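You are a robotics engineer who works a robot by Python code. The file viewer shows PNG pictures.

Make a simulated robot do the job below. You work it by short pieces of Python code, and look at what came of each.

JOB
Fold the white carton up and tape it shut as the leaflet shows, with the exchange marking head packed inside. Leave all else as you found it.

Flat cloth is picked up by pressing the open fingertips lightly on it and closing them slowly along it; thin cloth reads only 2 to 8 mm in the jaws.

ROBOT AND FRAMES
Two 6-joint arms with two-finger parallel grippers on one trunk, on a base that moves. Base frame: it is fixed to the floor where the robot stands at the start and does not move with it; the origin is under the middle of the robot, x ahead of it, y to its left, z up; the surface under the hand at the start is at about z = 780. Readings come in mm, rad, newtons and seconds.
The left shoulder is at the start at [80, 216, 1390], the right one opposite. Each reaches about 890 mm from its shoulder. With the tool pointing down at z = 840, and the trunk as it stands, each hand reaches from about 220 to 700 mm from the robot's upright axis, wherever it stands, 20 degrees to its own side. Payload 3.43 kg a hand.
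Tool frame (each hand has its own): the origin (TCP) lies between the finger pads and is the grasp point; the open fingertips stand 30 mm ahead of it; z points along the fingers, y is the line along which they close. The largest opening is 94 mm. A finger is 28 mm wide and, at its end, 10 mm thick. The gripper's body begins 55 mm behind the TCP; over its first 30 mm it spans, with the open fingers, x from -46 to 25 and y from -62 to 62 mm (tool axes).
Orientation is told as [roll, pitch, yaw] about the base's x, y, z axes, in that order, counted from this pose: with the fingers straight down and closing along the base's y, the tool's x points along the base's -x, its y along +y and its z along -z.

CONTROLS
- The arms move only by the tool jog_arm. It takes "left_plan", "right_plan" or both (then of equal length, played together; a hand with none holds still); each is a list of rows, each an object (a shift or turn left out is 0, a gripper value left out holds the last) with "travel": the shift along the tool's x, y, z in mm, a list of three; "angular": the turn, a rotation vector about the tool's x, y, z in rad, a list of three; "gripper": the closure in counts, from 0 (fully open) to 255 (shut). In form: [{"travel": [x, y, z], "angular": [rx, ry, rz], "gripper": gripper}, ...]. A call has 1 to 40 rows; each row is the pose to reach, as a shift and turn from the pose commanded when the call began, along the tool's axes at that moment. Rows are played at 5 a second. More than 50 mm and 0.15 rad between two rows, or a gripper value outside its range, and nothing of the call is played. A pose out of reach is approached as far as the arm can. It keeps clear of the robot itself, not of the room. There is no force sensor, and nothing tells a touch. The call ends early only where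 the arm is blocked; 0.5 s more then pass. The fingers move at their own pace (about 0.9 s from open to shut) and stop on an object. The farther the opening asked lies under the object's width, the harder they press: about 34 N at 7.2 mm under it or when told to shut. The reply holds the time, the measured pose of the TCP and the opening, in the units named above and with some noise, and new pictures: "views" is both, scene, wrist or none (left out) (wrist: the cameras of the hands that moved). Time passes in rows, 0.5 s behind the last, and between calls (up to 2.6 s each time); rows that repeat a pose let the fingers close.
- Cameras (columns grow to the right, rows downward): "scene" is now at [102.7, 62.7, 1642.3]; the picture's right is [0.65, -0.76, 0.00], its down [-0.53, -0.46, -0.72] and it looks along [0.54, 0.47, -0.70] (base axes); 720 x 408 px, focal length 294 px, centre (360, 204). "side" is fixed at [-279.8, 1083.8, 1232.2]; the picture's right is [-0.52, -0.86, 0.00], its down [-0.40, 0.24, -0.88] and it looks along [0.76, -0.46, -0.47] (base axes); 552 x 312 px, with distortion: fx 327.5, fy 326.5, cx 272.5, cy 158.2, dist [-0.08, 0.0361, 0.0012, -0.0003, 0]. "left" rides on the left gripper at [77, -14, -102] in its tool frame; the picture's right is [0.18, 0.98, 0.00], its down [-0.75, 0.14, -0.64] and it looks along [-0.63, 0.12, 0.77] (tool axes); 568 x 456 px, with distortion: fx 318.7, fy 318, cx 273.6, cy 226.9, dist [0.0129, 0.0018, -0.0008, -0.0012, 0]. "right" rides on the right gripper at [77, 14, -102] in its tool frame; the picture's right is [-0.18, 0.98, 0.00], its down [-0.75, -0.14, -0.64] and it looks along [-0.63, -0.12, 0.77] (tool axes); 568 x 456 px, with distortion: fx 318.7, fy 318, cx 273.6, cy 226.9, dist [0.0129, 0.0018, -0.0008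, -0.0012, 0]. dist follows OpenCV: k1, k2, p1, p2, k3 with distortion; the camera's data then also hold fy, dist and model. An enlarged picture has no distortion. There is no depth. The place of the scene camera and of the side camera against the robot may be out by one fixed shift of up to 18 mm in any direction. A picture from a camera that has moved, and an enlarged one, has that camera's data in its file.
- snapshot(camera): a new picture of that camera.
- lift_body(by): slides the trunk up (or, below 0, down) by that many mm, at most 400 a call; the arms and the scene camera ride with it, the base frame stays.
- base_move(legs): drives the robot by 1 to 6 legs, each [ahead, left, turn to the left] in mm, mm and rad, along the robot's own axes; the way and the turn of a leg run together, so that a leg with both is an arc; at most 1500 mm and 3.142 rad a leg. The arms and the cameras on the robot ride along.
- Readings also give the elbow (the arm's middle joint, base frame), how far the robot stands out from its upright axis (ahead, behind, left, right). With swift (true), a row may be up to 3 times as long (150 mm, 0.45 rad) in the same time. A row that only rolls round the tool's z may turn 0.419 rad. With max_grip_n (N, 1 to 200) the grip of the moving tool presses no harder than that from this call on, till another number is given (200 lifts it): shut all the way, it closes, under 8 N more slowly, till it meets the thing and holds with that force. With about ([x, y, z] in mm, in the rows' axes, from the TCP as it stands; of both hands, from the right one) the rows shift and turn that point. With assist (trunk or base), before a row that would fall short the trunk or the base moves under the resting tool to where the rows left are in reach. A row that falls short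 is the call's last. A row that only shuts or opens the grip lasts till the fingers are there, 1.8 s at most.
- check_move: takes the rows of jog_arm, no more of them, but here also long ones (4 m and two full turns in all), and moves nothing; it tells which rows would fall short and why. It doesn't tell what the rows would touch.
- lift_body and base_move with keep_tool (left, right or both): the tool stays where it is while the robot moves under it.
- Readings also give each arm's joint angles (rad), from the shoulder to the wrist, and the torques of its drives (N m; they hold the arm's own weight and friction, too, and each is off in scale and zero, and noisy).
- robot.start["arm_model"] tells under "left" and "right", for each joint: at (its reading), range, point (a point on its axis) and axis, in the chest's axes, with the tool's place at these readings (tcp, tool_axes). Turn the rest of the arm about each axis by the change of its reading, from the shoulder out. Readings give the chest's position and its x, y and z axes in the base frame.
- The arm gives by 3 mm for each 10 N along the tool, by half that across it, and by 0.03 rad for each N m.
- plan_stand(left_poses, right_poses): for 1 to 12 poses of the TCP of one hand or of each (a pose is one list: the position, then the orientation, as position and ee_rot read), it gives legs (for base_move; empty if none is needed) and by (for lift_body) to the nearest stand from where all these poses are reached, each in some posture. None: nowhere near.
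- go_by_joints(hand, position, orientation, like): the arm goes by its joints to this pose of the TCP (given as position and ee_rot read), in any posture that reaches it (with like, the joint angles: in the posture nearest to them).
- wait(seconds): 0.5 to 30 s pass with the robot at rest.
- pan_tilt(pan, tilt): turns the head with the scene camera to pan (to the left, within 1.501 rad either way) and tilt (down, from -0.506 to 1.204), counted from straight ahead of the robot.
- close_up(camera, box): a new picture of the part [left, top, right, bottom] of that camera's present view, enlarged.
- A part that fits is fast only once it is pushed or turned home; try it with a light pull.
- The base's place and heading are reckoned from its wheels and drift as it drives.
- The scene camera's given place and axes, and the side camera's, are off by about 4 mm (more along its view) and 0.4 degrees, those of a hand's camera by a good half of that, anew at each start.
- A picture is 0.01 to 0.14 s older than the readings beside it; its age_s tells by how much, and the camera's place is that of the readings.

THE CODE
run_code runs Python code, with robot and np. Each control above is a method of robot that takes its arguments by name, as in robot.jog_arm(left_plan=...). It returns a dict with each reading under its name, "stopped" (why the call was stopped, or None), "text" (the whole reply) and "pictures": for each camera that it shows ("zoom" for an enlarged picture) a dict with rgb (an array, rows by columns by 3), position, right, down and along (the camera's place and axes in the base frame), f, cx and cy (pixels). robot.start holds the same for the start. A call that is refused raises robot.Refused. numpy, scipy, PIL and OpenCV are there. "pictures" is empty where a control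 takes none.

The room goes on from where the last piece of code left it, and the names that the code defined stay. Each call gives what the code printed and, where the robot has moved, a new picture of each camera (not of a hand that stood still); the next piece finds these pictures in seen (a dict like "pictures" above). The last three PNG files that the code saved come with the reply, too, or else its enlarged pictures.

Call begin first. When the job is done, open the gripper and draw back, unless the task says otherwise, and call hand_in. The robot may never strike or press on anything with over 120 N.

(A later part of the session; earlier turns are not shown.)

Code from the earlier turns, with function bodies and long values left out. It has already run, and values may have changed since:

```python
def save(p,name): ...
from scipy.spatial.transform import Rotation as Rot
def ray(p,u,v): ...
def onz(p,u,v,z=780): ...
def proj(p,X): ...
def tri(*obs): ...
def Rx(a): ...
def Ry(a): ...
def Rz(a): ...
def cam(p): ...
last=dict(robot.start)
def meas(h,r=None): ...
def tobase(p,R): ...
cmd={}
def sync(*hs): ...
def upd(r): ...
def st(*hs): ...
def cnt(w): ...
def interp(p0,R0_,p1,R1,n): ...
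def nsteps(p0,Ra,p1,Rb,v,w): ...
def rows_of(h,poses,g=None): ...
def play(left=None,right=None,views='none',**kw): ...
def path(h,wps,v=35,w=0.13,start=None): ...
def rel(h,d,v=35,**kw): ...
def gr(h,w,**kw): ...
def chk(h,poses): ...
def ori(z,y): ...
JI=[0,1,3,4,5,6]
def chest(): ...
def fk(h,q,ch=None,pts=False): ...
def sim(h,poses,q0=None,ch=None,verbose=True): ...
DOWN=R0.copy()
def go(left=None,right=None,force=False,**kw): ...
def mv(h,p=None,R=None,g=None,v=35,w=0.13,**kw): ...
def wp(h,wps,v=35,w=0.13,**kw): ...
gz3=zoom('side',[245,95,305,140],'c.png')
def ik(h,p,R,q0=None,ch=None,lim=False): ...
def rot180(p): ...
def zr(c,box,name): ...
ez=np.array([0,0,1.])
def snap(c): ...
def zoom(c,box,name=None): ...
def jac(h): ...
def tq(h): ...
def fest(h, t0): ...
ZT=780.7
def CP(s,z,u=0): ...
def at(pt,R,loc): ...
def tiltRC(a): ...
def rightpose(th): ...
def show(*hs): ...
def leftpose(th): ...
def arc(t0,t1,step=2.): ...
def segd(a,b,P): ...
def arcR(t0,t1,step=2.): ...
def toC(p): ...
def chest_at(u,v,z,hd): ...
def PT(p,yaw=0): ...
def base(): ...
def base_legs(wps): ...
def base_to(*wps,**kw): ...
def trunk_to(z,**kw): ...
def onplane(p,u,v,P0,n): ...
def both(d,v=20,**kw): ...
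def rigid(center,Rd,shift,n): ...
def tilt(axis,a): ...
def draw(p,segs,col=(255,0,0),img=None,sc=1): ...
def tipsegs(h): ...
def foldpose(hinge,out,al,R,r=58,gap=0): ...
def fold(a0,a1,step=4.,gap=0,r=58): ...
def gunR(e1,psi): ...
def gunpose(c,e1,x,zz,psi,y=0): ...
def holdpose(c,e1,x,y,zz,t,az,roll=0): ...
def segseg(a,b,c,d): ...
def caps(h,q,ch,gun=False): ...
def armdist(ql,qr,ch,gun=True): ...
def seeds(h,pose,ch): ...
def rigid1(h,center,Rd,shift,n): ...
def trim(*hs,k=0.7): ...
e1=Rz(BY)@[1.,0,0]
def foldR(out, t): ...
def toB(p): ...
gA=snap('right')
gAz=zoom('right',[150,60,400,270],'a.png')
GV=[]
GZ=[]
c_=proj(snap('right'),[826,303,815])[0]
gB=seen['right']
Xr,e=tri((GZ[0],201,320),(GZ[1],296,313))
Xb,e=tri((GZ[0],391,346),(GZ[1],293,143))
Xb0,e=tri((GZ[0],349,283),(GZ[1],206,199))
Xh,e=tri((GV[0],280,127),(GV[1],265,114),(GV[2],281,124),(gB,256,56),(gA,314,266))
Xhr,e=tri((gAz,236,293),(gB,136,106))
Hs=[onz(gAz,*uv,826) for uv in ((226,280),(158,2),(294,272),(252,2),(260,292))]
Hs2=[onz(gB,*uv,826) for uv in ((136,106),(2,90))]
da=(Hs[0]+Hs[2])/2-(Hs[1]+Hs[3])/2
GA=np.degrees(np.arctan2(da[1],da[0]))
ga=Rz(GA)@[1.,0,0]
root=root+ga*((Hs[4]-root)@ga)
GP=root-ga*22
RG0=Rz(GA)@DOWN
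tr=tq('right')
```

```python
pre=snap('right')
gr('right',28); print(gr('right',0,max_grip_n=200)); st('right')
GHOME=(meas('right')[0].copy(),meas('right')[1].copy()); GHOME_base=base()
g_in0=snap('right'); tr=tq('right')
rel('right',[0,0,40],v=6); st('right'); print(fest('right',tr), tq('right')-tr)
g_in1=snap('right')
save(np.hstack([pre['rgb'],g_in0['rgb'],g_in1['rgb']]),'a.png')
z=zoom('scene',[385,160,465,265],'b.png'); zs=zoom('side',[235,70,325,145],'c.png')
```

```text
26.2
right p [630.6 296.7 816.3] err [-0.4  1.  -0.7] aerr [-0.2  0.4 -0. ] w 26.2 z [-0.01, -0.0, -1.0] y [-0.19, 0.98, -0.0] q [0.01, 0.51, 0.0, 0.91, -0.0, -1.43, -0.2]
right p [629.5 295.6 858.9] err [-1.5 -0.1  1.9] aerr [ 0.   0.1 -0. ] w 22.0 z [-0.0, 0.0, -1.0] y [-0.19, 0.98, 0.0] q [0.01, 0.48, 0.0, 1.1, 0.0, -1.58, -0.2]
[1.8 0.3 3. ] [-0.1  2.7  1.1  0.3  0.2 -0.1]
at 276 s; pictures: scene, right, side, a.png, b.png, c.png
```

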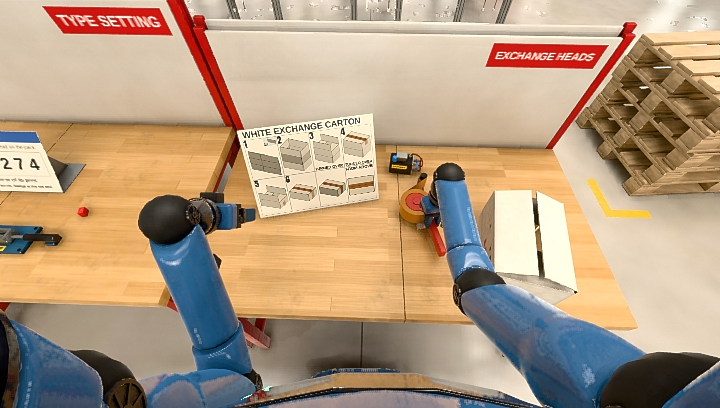

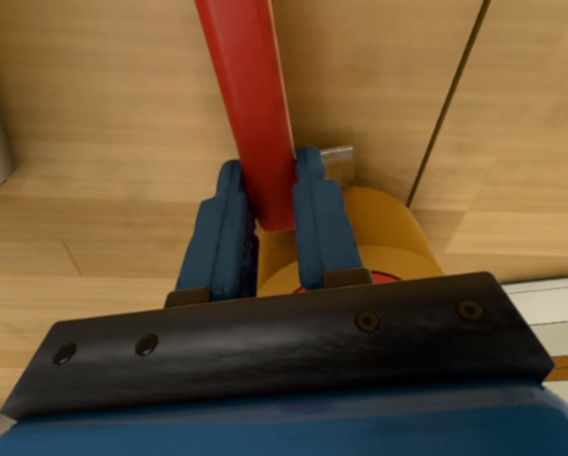

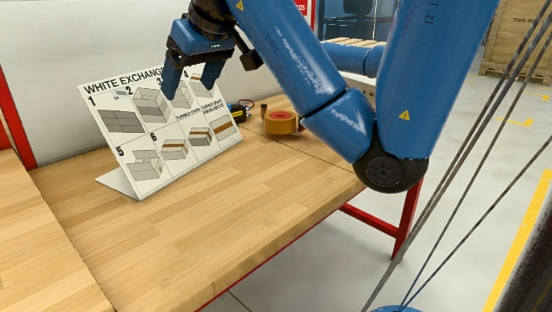

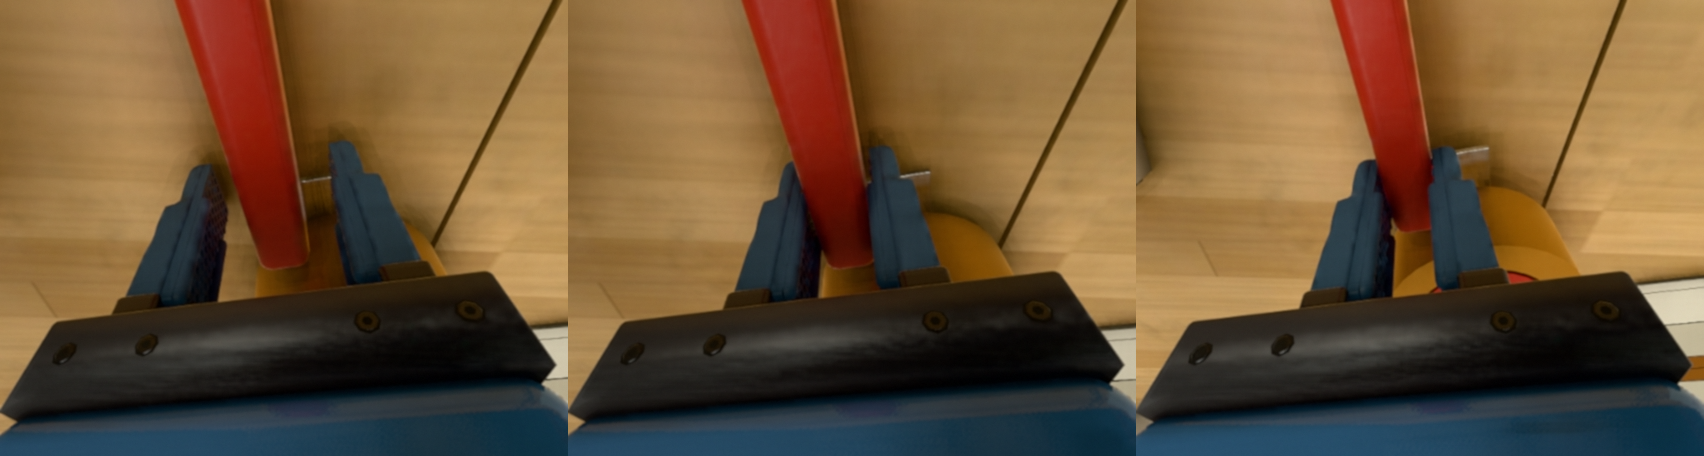

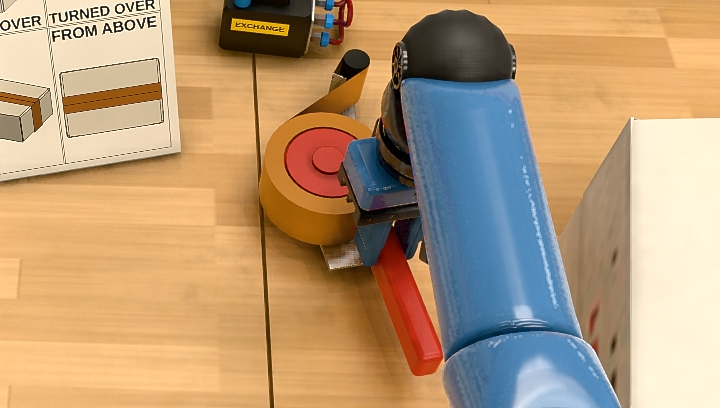

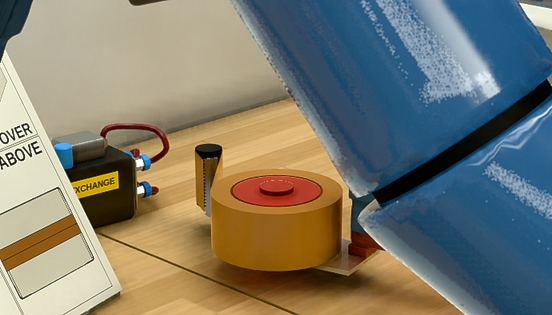

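```python
def toT(h,X):
    p,R=meas(h); return R.T@(np.array(X)-p)
def handle_fit(p,pairs,wd):
    # pairs of pixels on the two long top edges; returns tool-frame points where their spacing is wd
    pt,R=meas('right'); out=[]
    for a,b in pairs:
        oa,da_=ray(p,*a); ob,db_=ray(p,*b); o=R.T@(oa-pt); da_=R.T@da_; db_=R.T@db_
        da_=da_/da_[2]; db_=db_/db_[2]; k=wd/abs(db_[1]-da_[1])
        out.append((o+k*da_,o+k*db_))
    return out
hz=zoom('right',[160,0,400,270],'a.png')
print(handle_fit(g_in1,[((197,3),(269,0)),((261,226),(294,222))],21.5))
print('roller scene/side',tri((z,357,60),(zs,208,149)),'hub',tri((z,327,159),(zs,278,187)))
```

```text
[(array([ 68.8, -10.8,  15.4]), array([65.6, 10.7, 15.4])), (array([-53.5, -18.6,  56.5]), array([-54. ,   2.9,  56.5]))]
roller scene/side (array([840.7, 296.9, 833.6]), [5.9, 5.9]) hub (array([717.3, 339.4, 841.5]), [3.6, 3.6])
at 276 s; pictures: a.png
```

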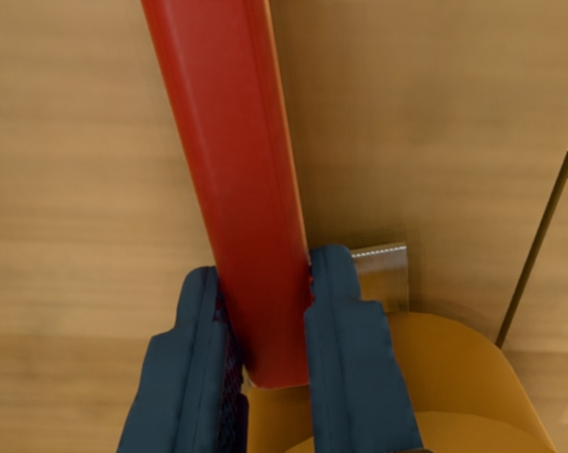

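```python
for nm,a,b,X in (('roller',(196,101),(208,149),[825,316,835]),('hub',(310,169),(278,187),[703,355,838])):
    o,d0=ray(gz3,*a); o,d1=ray(zs,*b); L_=np.linalg.norm(np.array(X)-o); print(nm,(d1-d0)*L_)
print(last['right_width'])
for i in range(5):
    rel('right',[0,0,-4]); print(meas('right')[0][2],fest('right',tr),last['right_width'])
    if fest('right',tr)[2]<-3: break
```

```text
roller [ 2.9 -4.1 14.3]
hub [ 2.4 -5.5 15. ]
22.0
852.1 [-0.   0.4  4.4] 22.0
848.7 [0.6 0.5 4.6] 22.0
844.3 [0.2 0.4 5. ] 22.0
841.0 [ 0.2 -0.5  3.8] 22.0
838.9 [0.7 0.1 0.5] 22.0
at 278 s; pictures: scene, right, side
```

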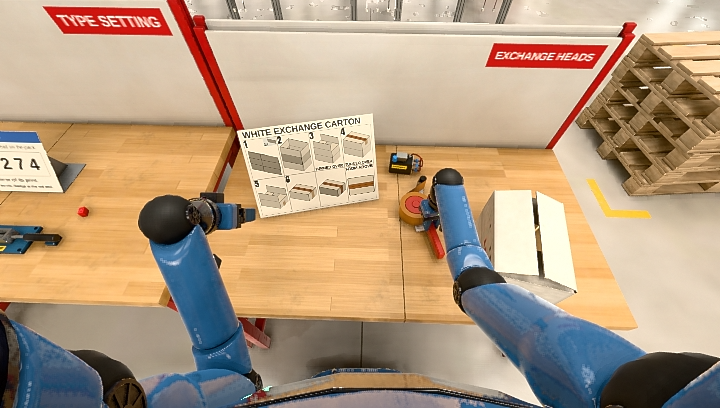

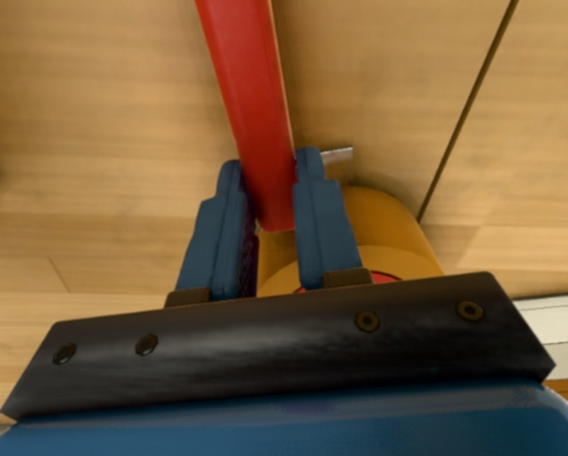

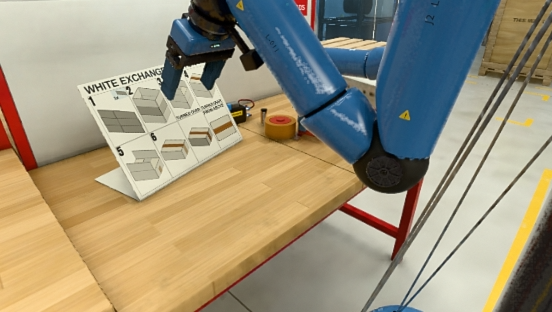

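```python
for zz in (834,829,824,819):
    gr('right',40); mv('right',[GP[0],GP[1],zz],RG0,v=6)
    w0=gr('right',0); upd(robot.wait(seconds=1.5)); print(zz,meas('right')[0],w0,last['right_width'],fest('right',tr))
gr('right',40)
```

```text
834 [629.5 296.  835.1] 21.9 21.9 [-0.3  0.4 -0.3]
829 [631.1 296.2 831.7] 21.6 21.7 [ 2.1  3.2 -4.2]
824 [630.9 296.6 823.5] 26.1 26.1 [-0.9  0.3  0.2]
819 [631.  295.8 820.2] 26.8 26.8 [0.  0.1 0.2]
at 294 s; pictures: scene, right, side
```

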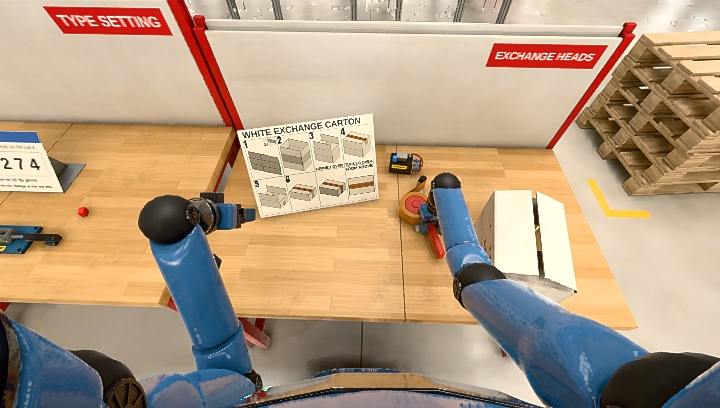

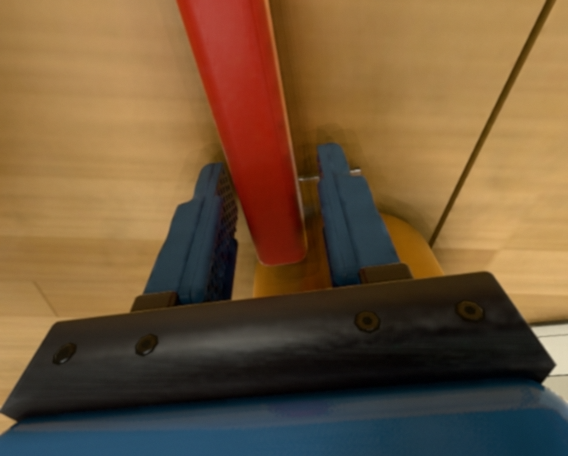

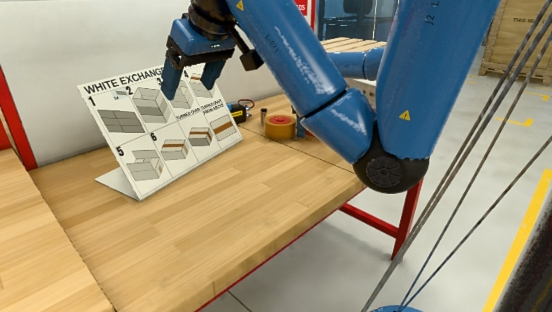

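```python
mv('right',[GP[0]+1,GP[1]+0.7,832.5],RG0,v=6); st('right')
print(gr('right',0)); upd(robot.wait(seconds=0.7)); st('right'); print(fest('right',tr))
GHOME=(meas('right')[0].copy(),meas('right')[1].copy()); GHOME_base=base()
g_in0=snap('right')
rel('right',[0,0,60],v=8); upd(robot.wait(seconds=3)); st('right'); print(fest('right',tr))
g_in1=snap('right')
save(np.hstack([g_in0['rgb'],g_in1['rgb']]),'a.png')
zs=zoom('side',[235,60,325,135],'c.png')
```

```text
right p [631.6 296.8 833. ] err [-0.5  0.4  0.5] aerr [ 0.1  0.  -0. ] w 40.4 z [-0.0, 0.0, -1.0] y [-0.19, 0.98, 0.0] q [0.01, 0.5, 0.0, 0.98, -0.0, -1.48, -0.2]
21.8
right p [631.4 296.6 834. ] err [-0.6  0.2  1.5] aerr [ 0.   0.2 -0.1] w 21.8 z [-0.0, 0.0, -1.0] y [-0.19, 0.98, 0.0] q [0.01, 0.5, 0.0, 0.98, -0.0, -1.48, -0.2]
[-0.   1.2 -0.3]
right p [631.5 297.1 892.8] err [-0.6  0.7  0.3] aerr [-0.   0.1 -0. ] w 21.8 z [-0.0, -0.0, -1.0] y [-0.19, 0.98, 0.0] q [0.01, 0.47, 0.0, 1.21, 0.0, -1.68, -0.2]
[0.2 0.5 4.5]
at 302 s; pictures: scene, right, side, a.png, c.png
```

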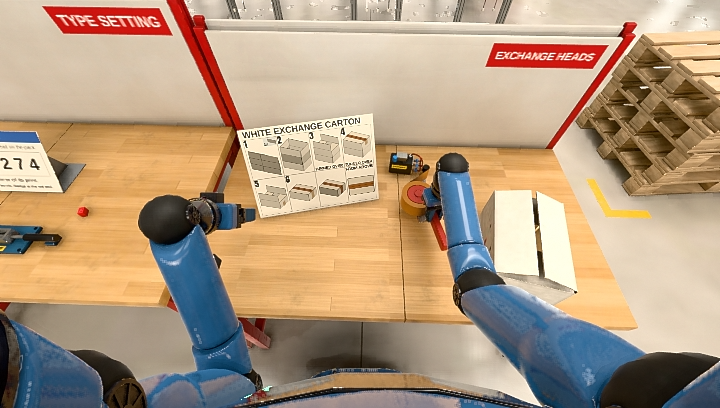

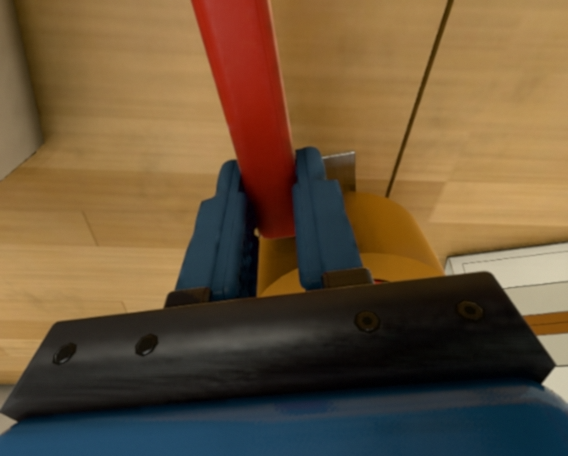

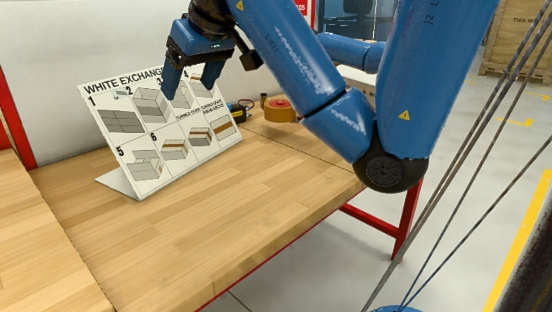

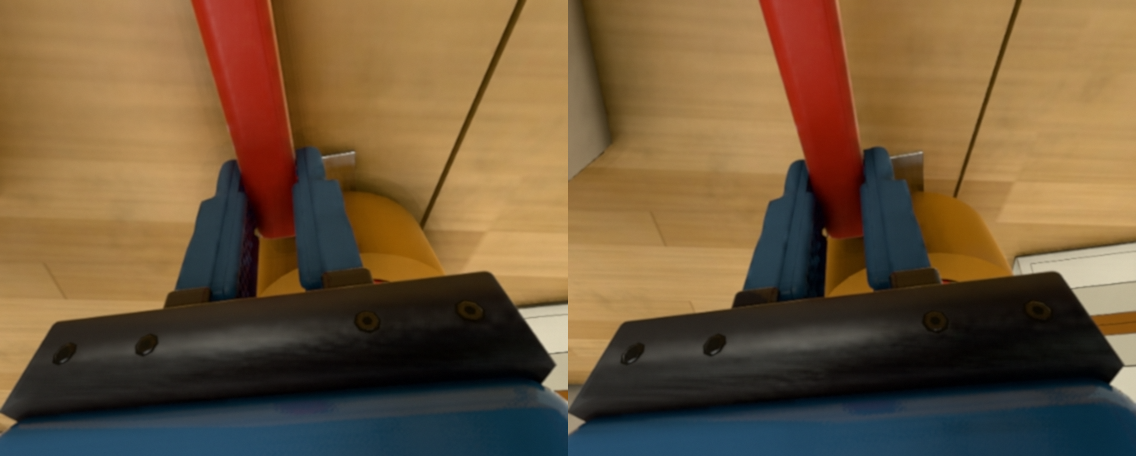

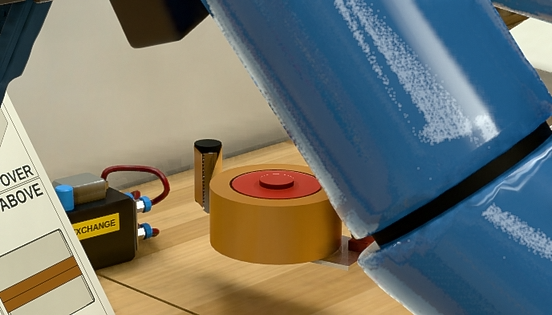

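```python
ROL=np.array([-185.,-31,21.5])
ex=np.array([1.,0,0])
p1=gunpose([560,560],ex,0,900,90)
ps=path('right',[([560,340,960],RG0),([500,430,1060],gunR(ex,170)),p1],v=30,w=0.11)
sim('right',ps); print(chk('right',ps))
print(min((p+R@ROL)[2] for p,R in ps),max((p+R@ROL)[0] for p,R in ps))
pl=path('left',[([490,790,1000],PT(55,-30)),([530,690,925],PT(50,-75))]); sim('left',pl); print(chk('left',pl))
```

```text
right sim: n 32 margin -0.03 at (7, 5) err 0.000 jump 0.12 elbow zmin 1049 q_end [-0.07, 0.26, 0.0, 1.5, 1.56, -1.5, 1.59]
right hand would fall short: row 6, 7, 8, 9 (row 6: joint 5 at its end (1 is at the shoulder); short by 6.0 mm and 0.052 rad; another posture of the arm reaches the last pose; with assist the robot looks for a place from which the rows are in reach)
887.875 801.5772359057922
left sim: n 12 margin 0.14 at (0, 3) err 0.000 jump 0.12 elbow zmin 1042 q_end [0.22, 0.09, 0.0, 1.7, 0.71, -1.71, -1.39]
every row is in reach
at 302 s; pictures: scene, side
```

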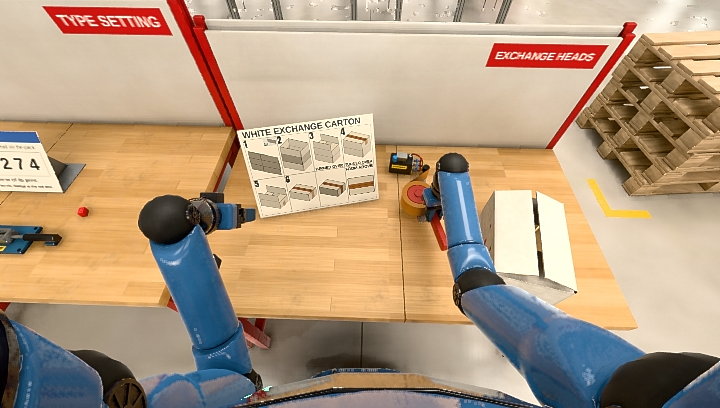

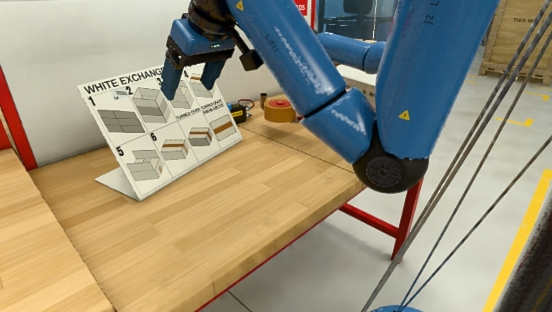

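```python
ps=path('right',[([560,400,925],RG0),([530,440,950],tilt([1,0,0],25)@RG0),([500,490,1030],gunR(ex,170)),p1],v=30,w=0.11)
sim('right',ps); print(chk('right',ps))
go(right=ps); trim('right')
go(left=pl); trim('left'); st()
p,R=meas('right'); print(p+R@ROL, proj(snap('left'),p+R@ROL), proj(snap('scene'),p+R@ROL))
```

```text
right sim: n 33 margin 0.13 at (5, 5) err 0.000 jump 0.12 elbow zmin 1048 q_end [-0.07, 0.26, 0.0, 1.5, 1.56, -1.5, 1.59]
every row is in reach
left p [527.2 689.3 922.9] err [-0.8 -0.2 -0.6] aerr [ 0. -0.  0.] w 70.7 z [0.17, -0.62, -0.77] y [0.97, 0.26, 0.0] q [0.22, 0.09, 0.0, 1.7, 0.7, -1.71, -1.39]
right p [ 560.3  539.6 1087.2] err [0.1 0.5 0.2] aerr [-0.2  0.3 -0.1] w 21.8 z [0.0, 1.0, -0.0] y [0.99, -0.0, 0.16] q [-0.07, 0.26, 0.0, 1.5, 1.55, -1.5, 1.6]
[560.1 560.5 899.5] [[249.8 216.4]] [[349.5 231.8]]
at 313 s; pictures: scene, right, left, side
```

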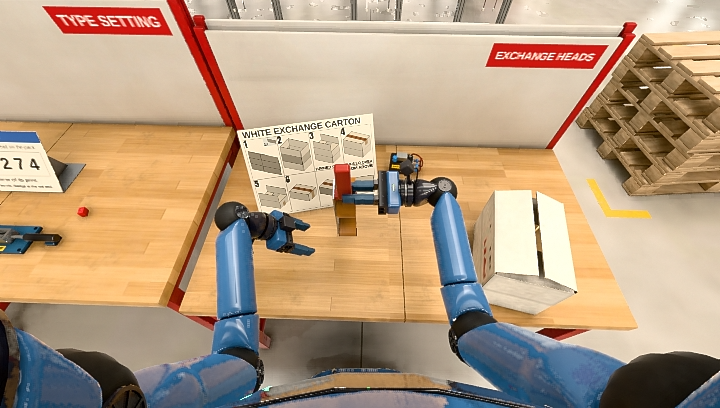

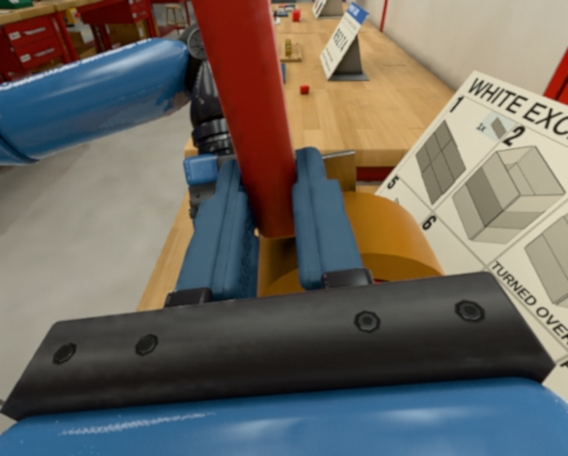

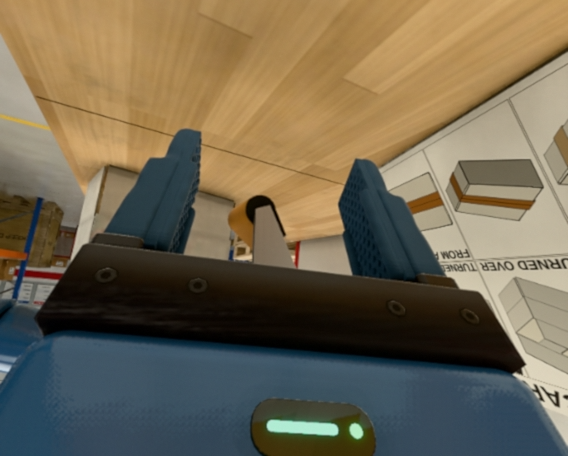

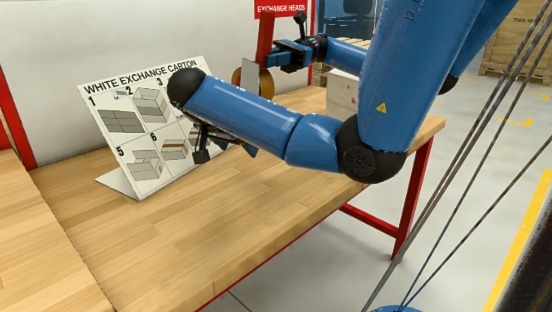

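```python
BLD=np.array([12.8,26.4]); RLL=np.array([106.2,59.3])   # blade tip and roll centre from the roller, tool x,y
def gunsegs(pose=None):
    p,R=pose or meas('right'); S=[]; T=lambda x,y,zz: p+R@(ROL+np.array([x,y,zz]))
    an=np.linspace(0,2*np.pi,21)
    for zz in (-24,24):
        c=[T(12*np.cos(a),12*np.sin(a),zz) for a in an]; S+=list(zip(c[:-1],c[1:]))
        c=[T(RLL[0]+55.3*np.cos(a),RLL[1]+55.3*np.sin(a),zz) for a in an]; S+=list(zip(c[:-1],c[1:]))
    S.append((T(*BLD,-27),T(*BLD,27))); S.append((T(0,0,-27),T(0,0,27)))
    return S
def zat(c,X,half,name=None,segs=None,sc=1,asp=None):
    s=snap(c); u,v=proj(s,X)[0]; H,Wd=s['rgb'].shape[:2]; hv=half*H/Wd
    u=np.clip(u,half,Wd-half); v=np.clip(v,hv,H-hv)
    p=zoom(c,[u-half,v-hv,u+half,v+hv])
    if name:
        im=draw(p,segs,(0,255,0),sc=sc) if segs else p['rgb']
        if c in('left','right') : pass
        save(im,name)
    return p
p,R=meas('right'); Xc=p+R@ROL
v1=zat('left',Xc,50,'a.png',gunsegs()); P1=meas('right')
v3=zat('scene',Xc+[0,0,40],50,'c.png',gunsegs())
wp('left',[([470,690,930],PT(50,-50)),([450,605,930],PT(50,-15))]); st('left')
v2=zat('left',Xc,50,'b.png',gunsegs())
```

```text
left p [450.6 604.6 930.4] err [ 0.6 -0.4  0.4] aerr [-0.1  0.  -0.1] w 70.7 z [0.62, -0.17, -0.77] y [0.26, 0.97, -0.0] q [-0.43, -0.35, 0.0, 2.15, -0.12, -1.12, 0.18]
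at 315 s; pictures: scene, left, side, a.png, c.png, b.png
```

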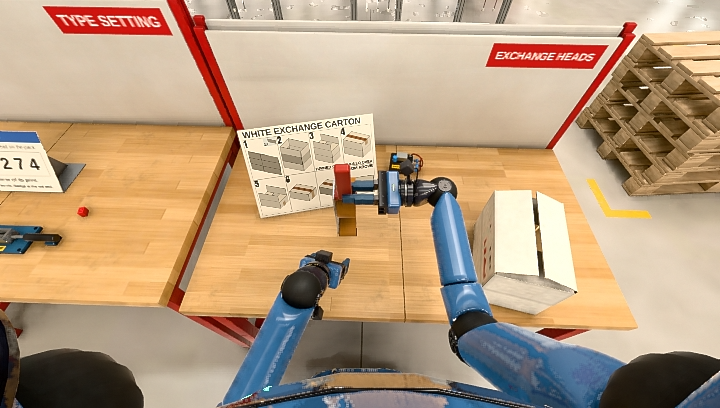

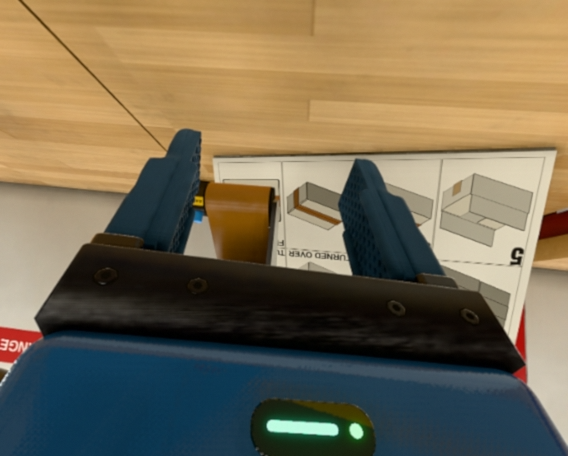

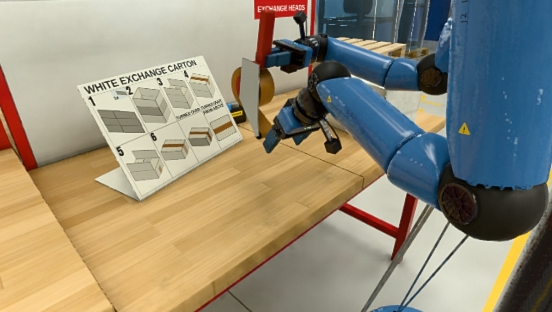

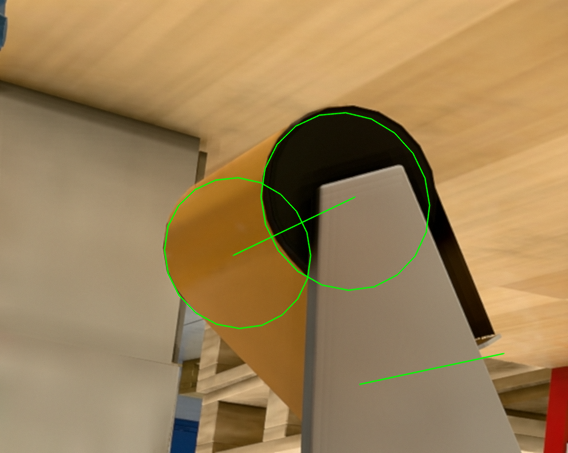

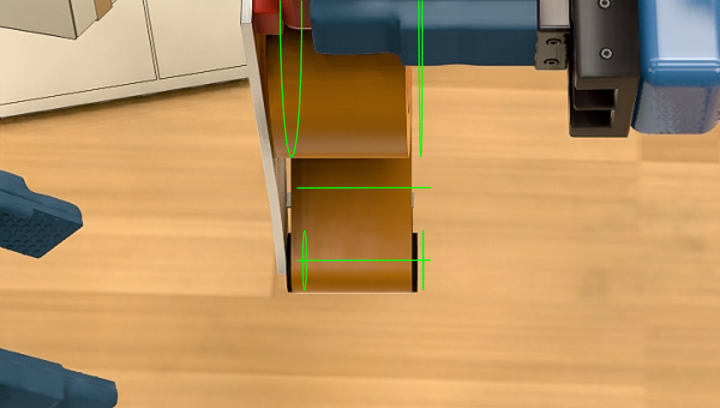

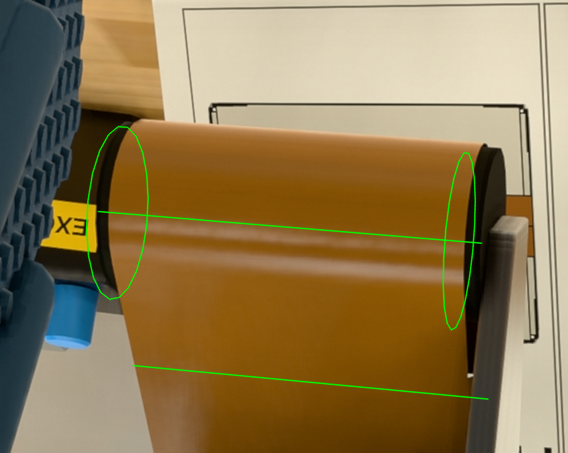

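```python
ROL=np.array([-186.,-31,24]); BLD=np.array([12.,26.4])
b,h=base()
wp('left',[([450,720,960],PT(50,-20)),(b+[440,290,1070],PT(45,-20))])
wp('right',[gunpose(b+[530,20,0],e1,0,1075,100)],v=30); st()
base_to((10,b[1],h),(10,60,0)); st(); print(chest()[0])
z=zoom('scene',[280,190,440,330],'a.png')
```

```text
left p [ 477.5  808.8 1071.5] err [2.  0.5 1.5] aerr [-0.1  0.4 -0.1] w 70.7 z [0.66, -0.24, -0.71] y [0.34, 0.94, -0.0] q [0.51, -0.13, 0.0, 2.4, 0.57, -1.67, -0.62]
right p [ 530.3  523.2 1262.6] err [ 2.6 -0.2  1.9] aerr [0.  0.5 0.1] w 21.8 z [0.25, 0.97, -0.0] y [0.91, -0.24, 0.33] q [-0.06, 0.22, 0.0, 2.15, 1.34, -1.35, 2.07]
base (array([ 5.6, 62.5,  0. ]), np.float64(0.17188733853924712))
left p [ 448.8  360.5 1070.5] err [0. 0. 0.] aerr [0. 0. 0.] w 70.7 z [0.67, -0.23, -0.71] y [0.33, 0.94, 0.0] q [0.51, -0.13, 0.0, 2.4, 0.56, -1.67, -0.62]
right p [ 502.6   75.6 1262.8] err [0. 0. 0.] aerr [0. 0. 0.] w 21.8 z [0.24, 0.97, -0.0] y [0.92, -0.23, 0.33] q [-0.07, 0.22, 0.0, 2.15, 1.34, -1.35, 2.07]
[   9.8   66.6 1405. ]
at 323 s; pictures: scene, right, left, side, a.png
```

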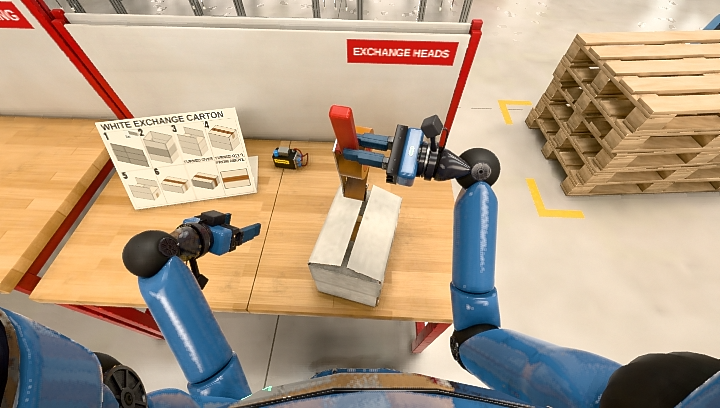

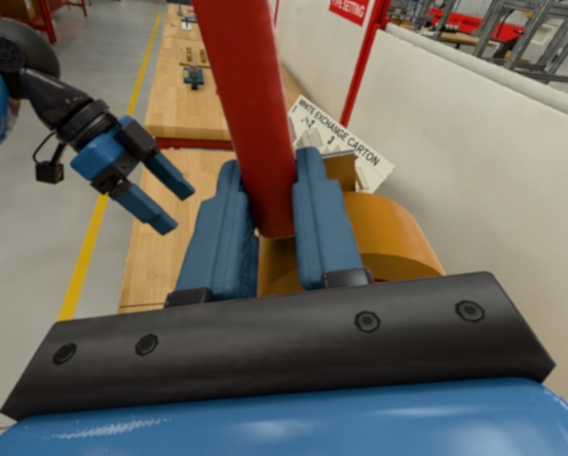

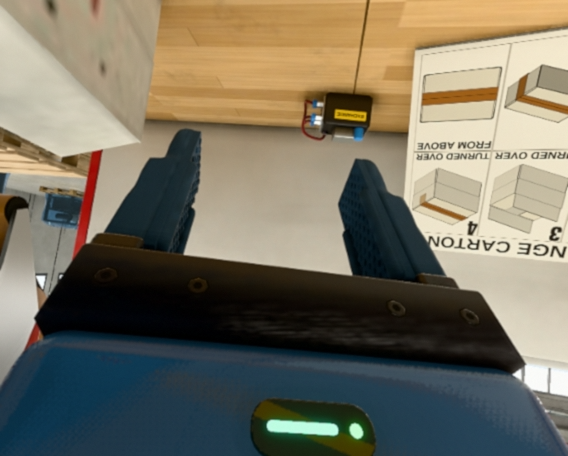

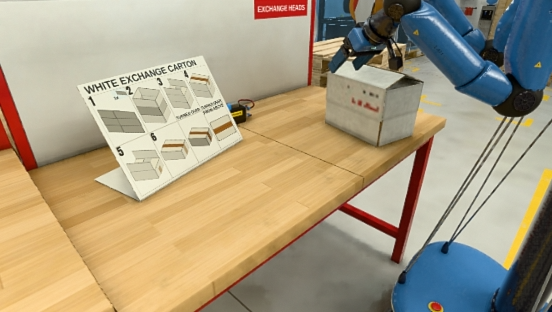

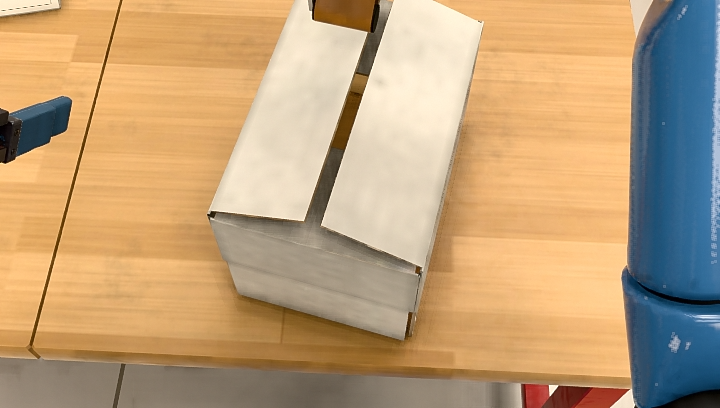

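```python
SOFF=np.array([-21.,10.5,0]); z['off']=SOFF
c1,c2,c3=[onz(z,*uv,973) for uv in ((209,214),(421,273),(483,22))]; print(c1,c2,c3,np.linalg.norm(c1-c2),np.linalg.norm(c3-c2))
print(np.degrees(np.arctan2(*(c3-c2)[[1,0]])),np.degrees(np.arctan2(*(c1-c2)[[1,0]]))-90)
BY=np.degrees(np.arctan2(*(c3-c2)[[1,0]])); e1=Rz(BY)@[1.,0,0]; e2=np.cross(ez,e1); BC=(c1+c3)/2; BC[2]=0; print(BC,BY)
G=lambda x,zz,psi,y=0: gunpose(BC,e1,x,zz,psi,y)
ps=path('right',[G(120,1075,80),G(185,1010,68),G(175,925,62)],v=30)
sim('right',ps); print(chk('right',ps))
ps2=[G(*a) for a in ((175,925,62),(144,920,62),(144,975,66),(132,988,72),(70,988,95),(10,988,110))]
sim('right',ps2); print(chk('right',[ps[i] for i in (4,8)]+ps2))
for t,az in ((45,25),(50,35),(50,50),(40,40)):
    pl=path('left',[holdpose(BC,e1,-70,0,1030,t,az),holdpose(BC,e1,-70,0,975,t,az)]); sim('left',pl); print(t,az,chk('left',pl)[:200])
```

```text
[402.  205.7 973. ] [352.   29.6 973. ] [605.  -40.2 973. ] 183.09782121289598 262.5108024428713
-15.417733996311528 -15.849043655367907
[503.5  82.8   0. ] -15.417733996311528
right sim: n 15 margin 0.07 at (14, 3) err 0.004 jump 0.47 elbow zmin 1066 q_end [0.1, 1.05, 0.0, 0.11, 1.64, -1.41, 1.47]
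every row is in reach
right sim: n 6 margin 0.30 at (0, 3) err 0.004 jump 0.57 elbow zmin 1041 q_end [-0.08, -0.08, 0.0, 2.17, 1.39, -1.26, 1.6]
every row is in reach
left sim: n 10 margin 0.10 at (3, 3) err 0.000 jump 0.11 elbow zmin 1041 q_end [-0.34, -0.27, 0.0, 2.29, 0.27, -1.28, -0.35]
45 25 every row is in reach
left sim: n 10 margin 0.12 at (3, 3) err 0.000 jump 0.10 elbow zmin 1041 q_end [-0.2, -0.28, 0.0, 2.25, 0.53, -1.27, -0.65]
50 35 every row is in reach
left sim: n 10 margin 0.16 at (1, 3) err 0.000 jump 0.08 elbow zmin 1041 q_end [-0.09, -0.18, 0.0, 2.17, 0.73, -1.48, -0.93]
50 50 every row is in reach
left sim: n 10 margin 0.13 at (2, 3) err 0.000 jump 0.10 elbow zmin 1041 q_end [-0.24, -0.16, 0.0, 2.24, 0.44, -1.53, -0.63]
40 40 every row is in reach
at 323 s; pictures: scene, side
```

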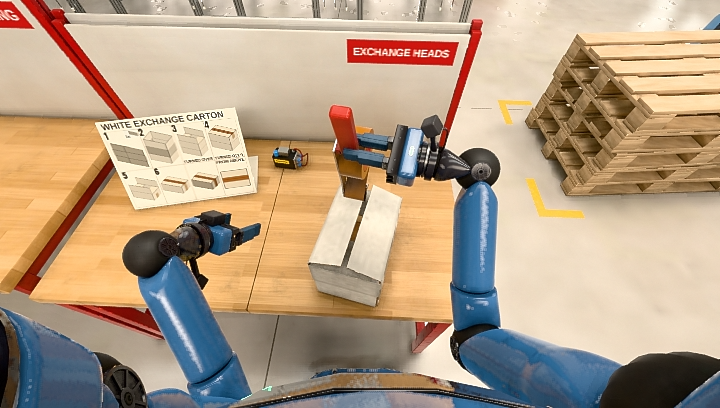

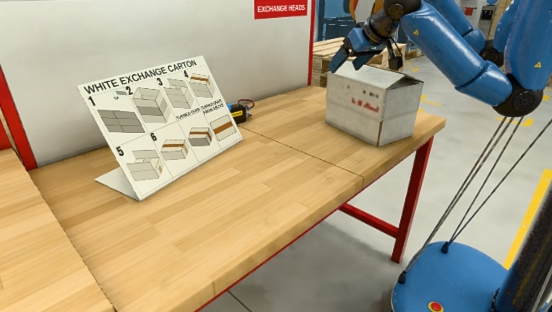

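```python
b,h=base()
mv('left',[500,330,1060],PT(45,-35))
mv('right',*G(80,1060,95),v=30)
trunk_to(1355,keep_tool='both'); base_to((b[0]+20,b[1]-15,h),keep_tool='both'); st()
gz_=np.array([0,0,-9.81])
prevq={}
def feats(h,dq):
    p,R,P,A=fk(h,last[h+'_joint angles'],None,True); F=[]
    for j in range(6):
        f=[A[j]@np.cross((P[k]-P[j])/1000,-gz_) if k>j else 0 for k in (2,4)]
        f+=[A[j]@np.cross((p-P[j])/1000,-gz_)]+[A[j]@np.cross(R[:,i]*0.1,-gz_) for i in range(3)]
        f+=[1.,np.tanh(dq[j]/0.004)]
        F.append(f)
    return np.array(F)
DATA={'left':[],'right':[]}
def step(h,pose,v=20,w=0.1,log=False,**kw):
    ps=path(h,[pose],v,w); q0=np.array(last[h+'_joint angles'])[JI]
    go(**{h:ps},**kw); dq=np.array(last[h+'_joint angles'])[JI]-q0
    F=feats(h,dq); prevq[h]=F
    if log: DATA[h].append((F,tq(h),meas(h)[0]-cmd[h][0],Rot.from_matrix(cmd[h][1].T@meas(h)[1]).as_rotvec()))
    return F
dry=[(40,1045,120),(80,1040,120),(120,1035,118),(150,1025,100),(168,995,85),(170,965,66),(172,940,60),(172,920,56),(165,921,56),(165,935,58),(165,950,60),(165,965,62),(165,985,75),(160,1005,95),(150,1025,115),(130,1035,122),(110,1036,125),(90,1037,125),(60,1038,125),(100,1040,110),(165,1010,80),(172,960,62),(165,925,58)]
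m,_=sim('right',[G(*a) for a in dry])
for a in dry: step('right',G(*a),log=True)
D=DATA['right']; print(np.mean([d[2] for d in D],0),np.std([d[2] for d in D],0),np.degrees(np.mean([d[3] for d in D],0)).round(2),np.degrees(np.std([d[3] for d in D],0)).round(2))
```

```text
base (array([26.4, 53.5,  0. ]), np.float64(0.0))
left p [ 498.4  328.  1061.1] err [0. 0. 0.] aerr [0. 0. 0.] w 70.7 z [0.58, -0.41, -0.71] y [0.58, 0.82, 0.0] q [0.48, 0.08, 0.0, 2.32, 0.72, -1.88, -0.69]
right p [ 558.6   42.1 1248.3] err [0. 0. 0.] aerr [0. 0. 0.] w 21.8 z [0.26, 0.96, 0.0] y [0.93, -0.26, 0.25] q [-0.02, 0.35, 0.0, 2.08, 1.35, -1.38, 2.2]
right sim: n 23 margin 0.18 at (0, 3) err 0.000 jump 0.64 elbow zmin 995 q_end [0.08, 0.74, 0.0, 0.85, 1.57, -1.38, 1.98]
[ 1.2 -1.5 -1.7] [0.8 1.1 0.9] [-0.1  0.   0. ] [0.2 0.2 0.2]
at 357 s; pictures: scene, right, left, side
```

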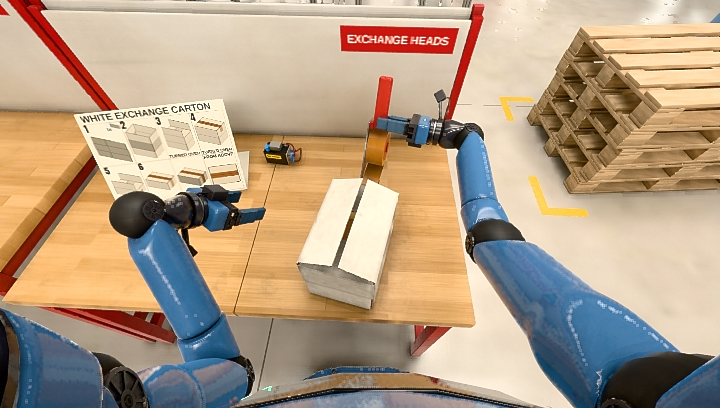

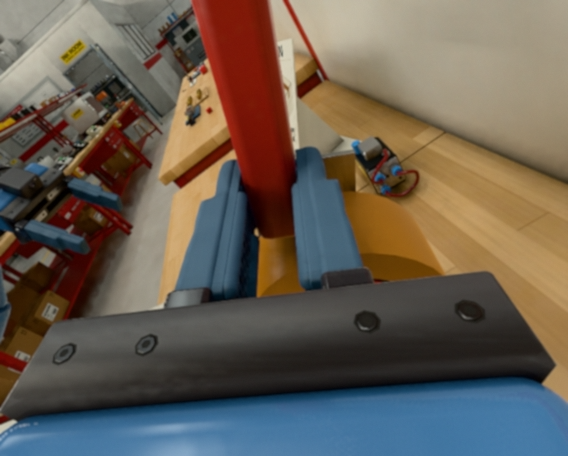

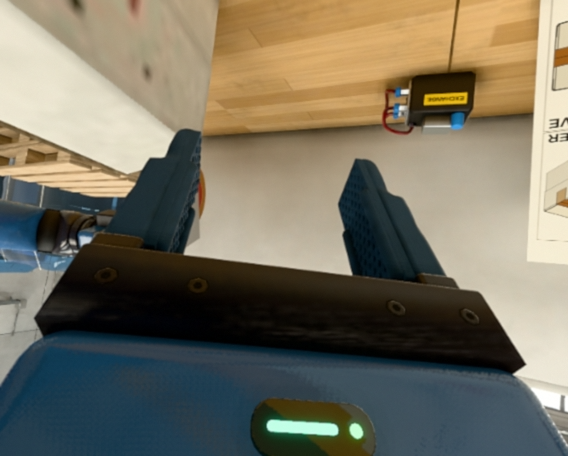

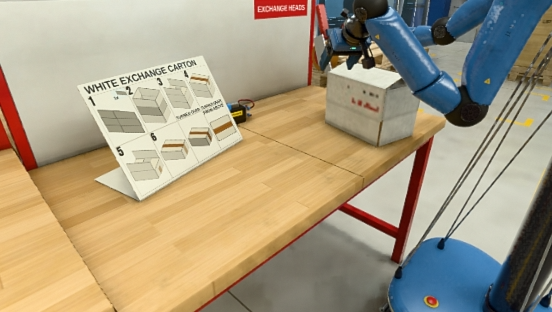

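```python
GM={}
def fitG(h):
    D=DATA[h]; Ws=[]; rs=[]
    for j in range(6):
        X=np.array([d[0][j] for d in D]); y=np.array([d[1][j] for d in D])
        w=np.linalg.solve(X.T@X+2e-3*np.eye(X.shape[1]),X.T@y); Ws.append(w); rs.append(np.std(y-X@w))
    GM[h]=(np.array(Ws),np.array(rs)); print(np.round(rs,3).tolist(),np.round(np.array(Ws)[:,-1],2).tolist())
fitG('right')
def force(h,loc):
    Ws,rs=GM[h]; res=tq(h)-(prevq[h]*Ws).sum(1)
    p,R,P,A=fk(h,last[h+'_joint angles'],None,True); X=p+R@loc
    J=np.array([np.cross(a,X-x)/1000 for x,a in zip(P,A)]); w=1/(rs+0.02)
    return np.linalg.lstsq(J*w[:,None],res*w,rcond=None)[0]
def vB(f): return np.array([f@e1,f@e2,f[2]])
def rollerB(): p,R=meas('right'); return toB(p+R@ROL)
cmd['right']=(cmd['right'][0]+np.mean([d[2] for d in DATA['right']],0),cmd['right'][1])
step('right',G(165,925,58)); print(rollerB(),vB(force('right',ROL)))
wp('left',[holdpose(BC,e1,-40,90,1055,48,40),holdpose(BC,e1,-30,0,1040,48,40)]); trim('left'); st('left')
def boxsegs(ztop=975.5,zbot=ZT,zc=None):
    T=lambda x,y,zz: BC+e1*x+e2*y+ez*zz; S=[]
    for zz in (ztop,zbot):
        c=[T(x,y,zz) for x,y in((131.5,91.3),(131.5,-91.3),(-131.5,-91.3),(-131.5,91.3))]; S+=[(c[i],c[(i+1)%4]) for i in range(4)]
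    S+=[(T(x,y,ztop),T(x,y,zbot)) for x in(131.5,-131.5) for y in(91.3,-91.3)]+[(T(131.5,0,ztop),T(-131.5,0,ztop))]
    return S
z=zoom('scene',[270,120,470,320]); save(draw(z,boxsegs(973)+gunsegs()+tipsegs('left'),(0,255,0),sc=2),'a.png')
save(draw(snap('left'),boxsegs(973),(0,255,0),sc=2),'b.png')
```

```text
[0.253, 0.314, 0.167, 0.047, 0.055, 0.03] [-0.06, -0.24, -0.09, -0.04, -0.05, -0.0]
[165.5  -1.  924.9] [-0.2  0.4 -0.3]
left p [ 467.1  102.4 1070.3] err [0.1 0.1 0.3] aerr [0. 0. 0.] w 70.7 z [0.42, -0.61, -0.67] y [0.82, 0.57, -0.0] q [-0.15, -0.0, 0.0, 2.42, 0.58, -1.74, -0.52]
at 359 s; pictures: scene, left, side, a.png, b.png
```

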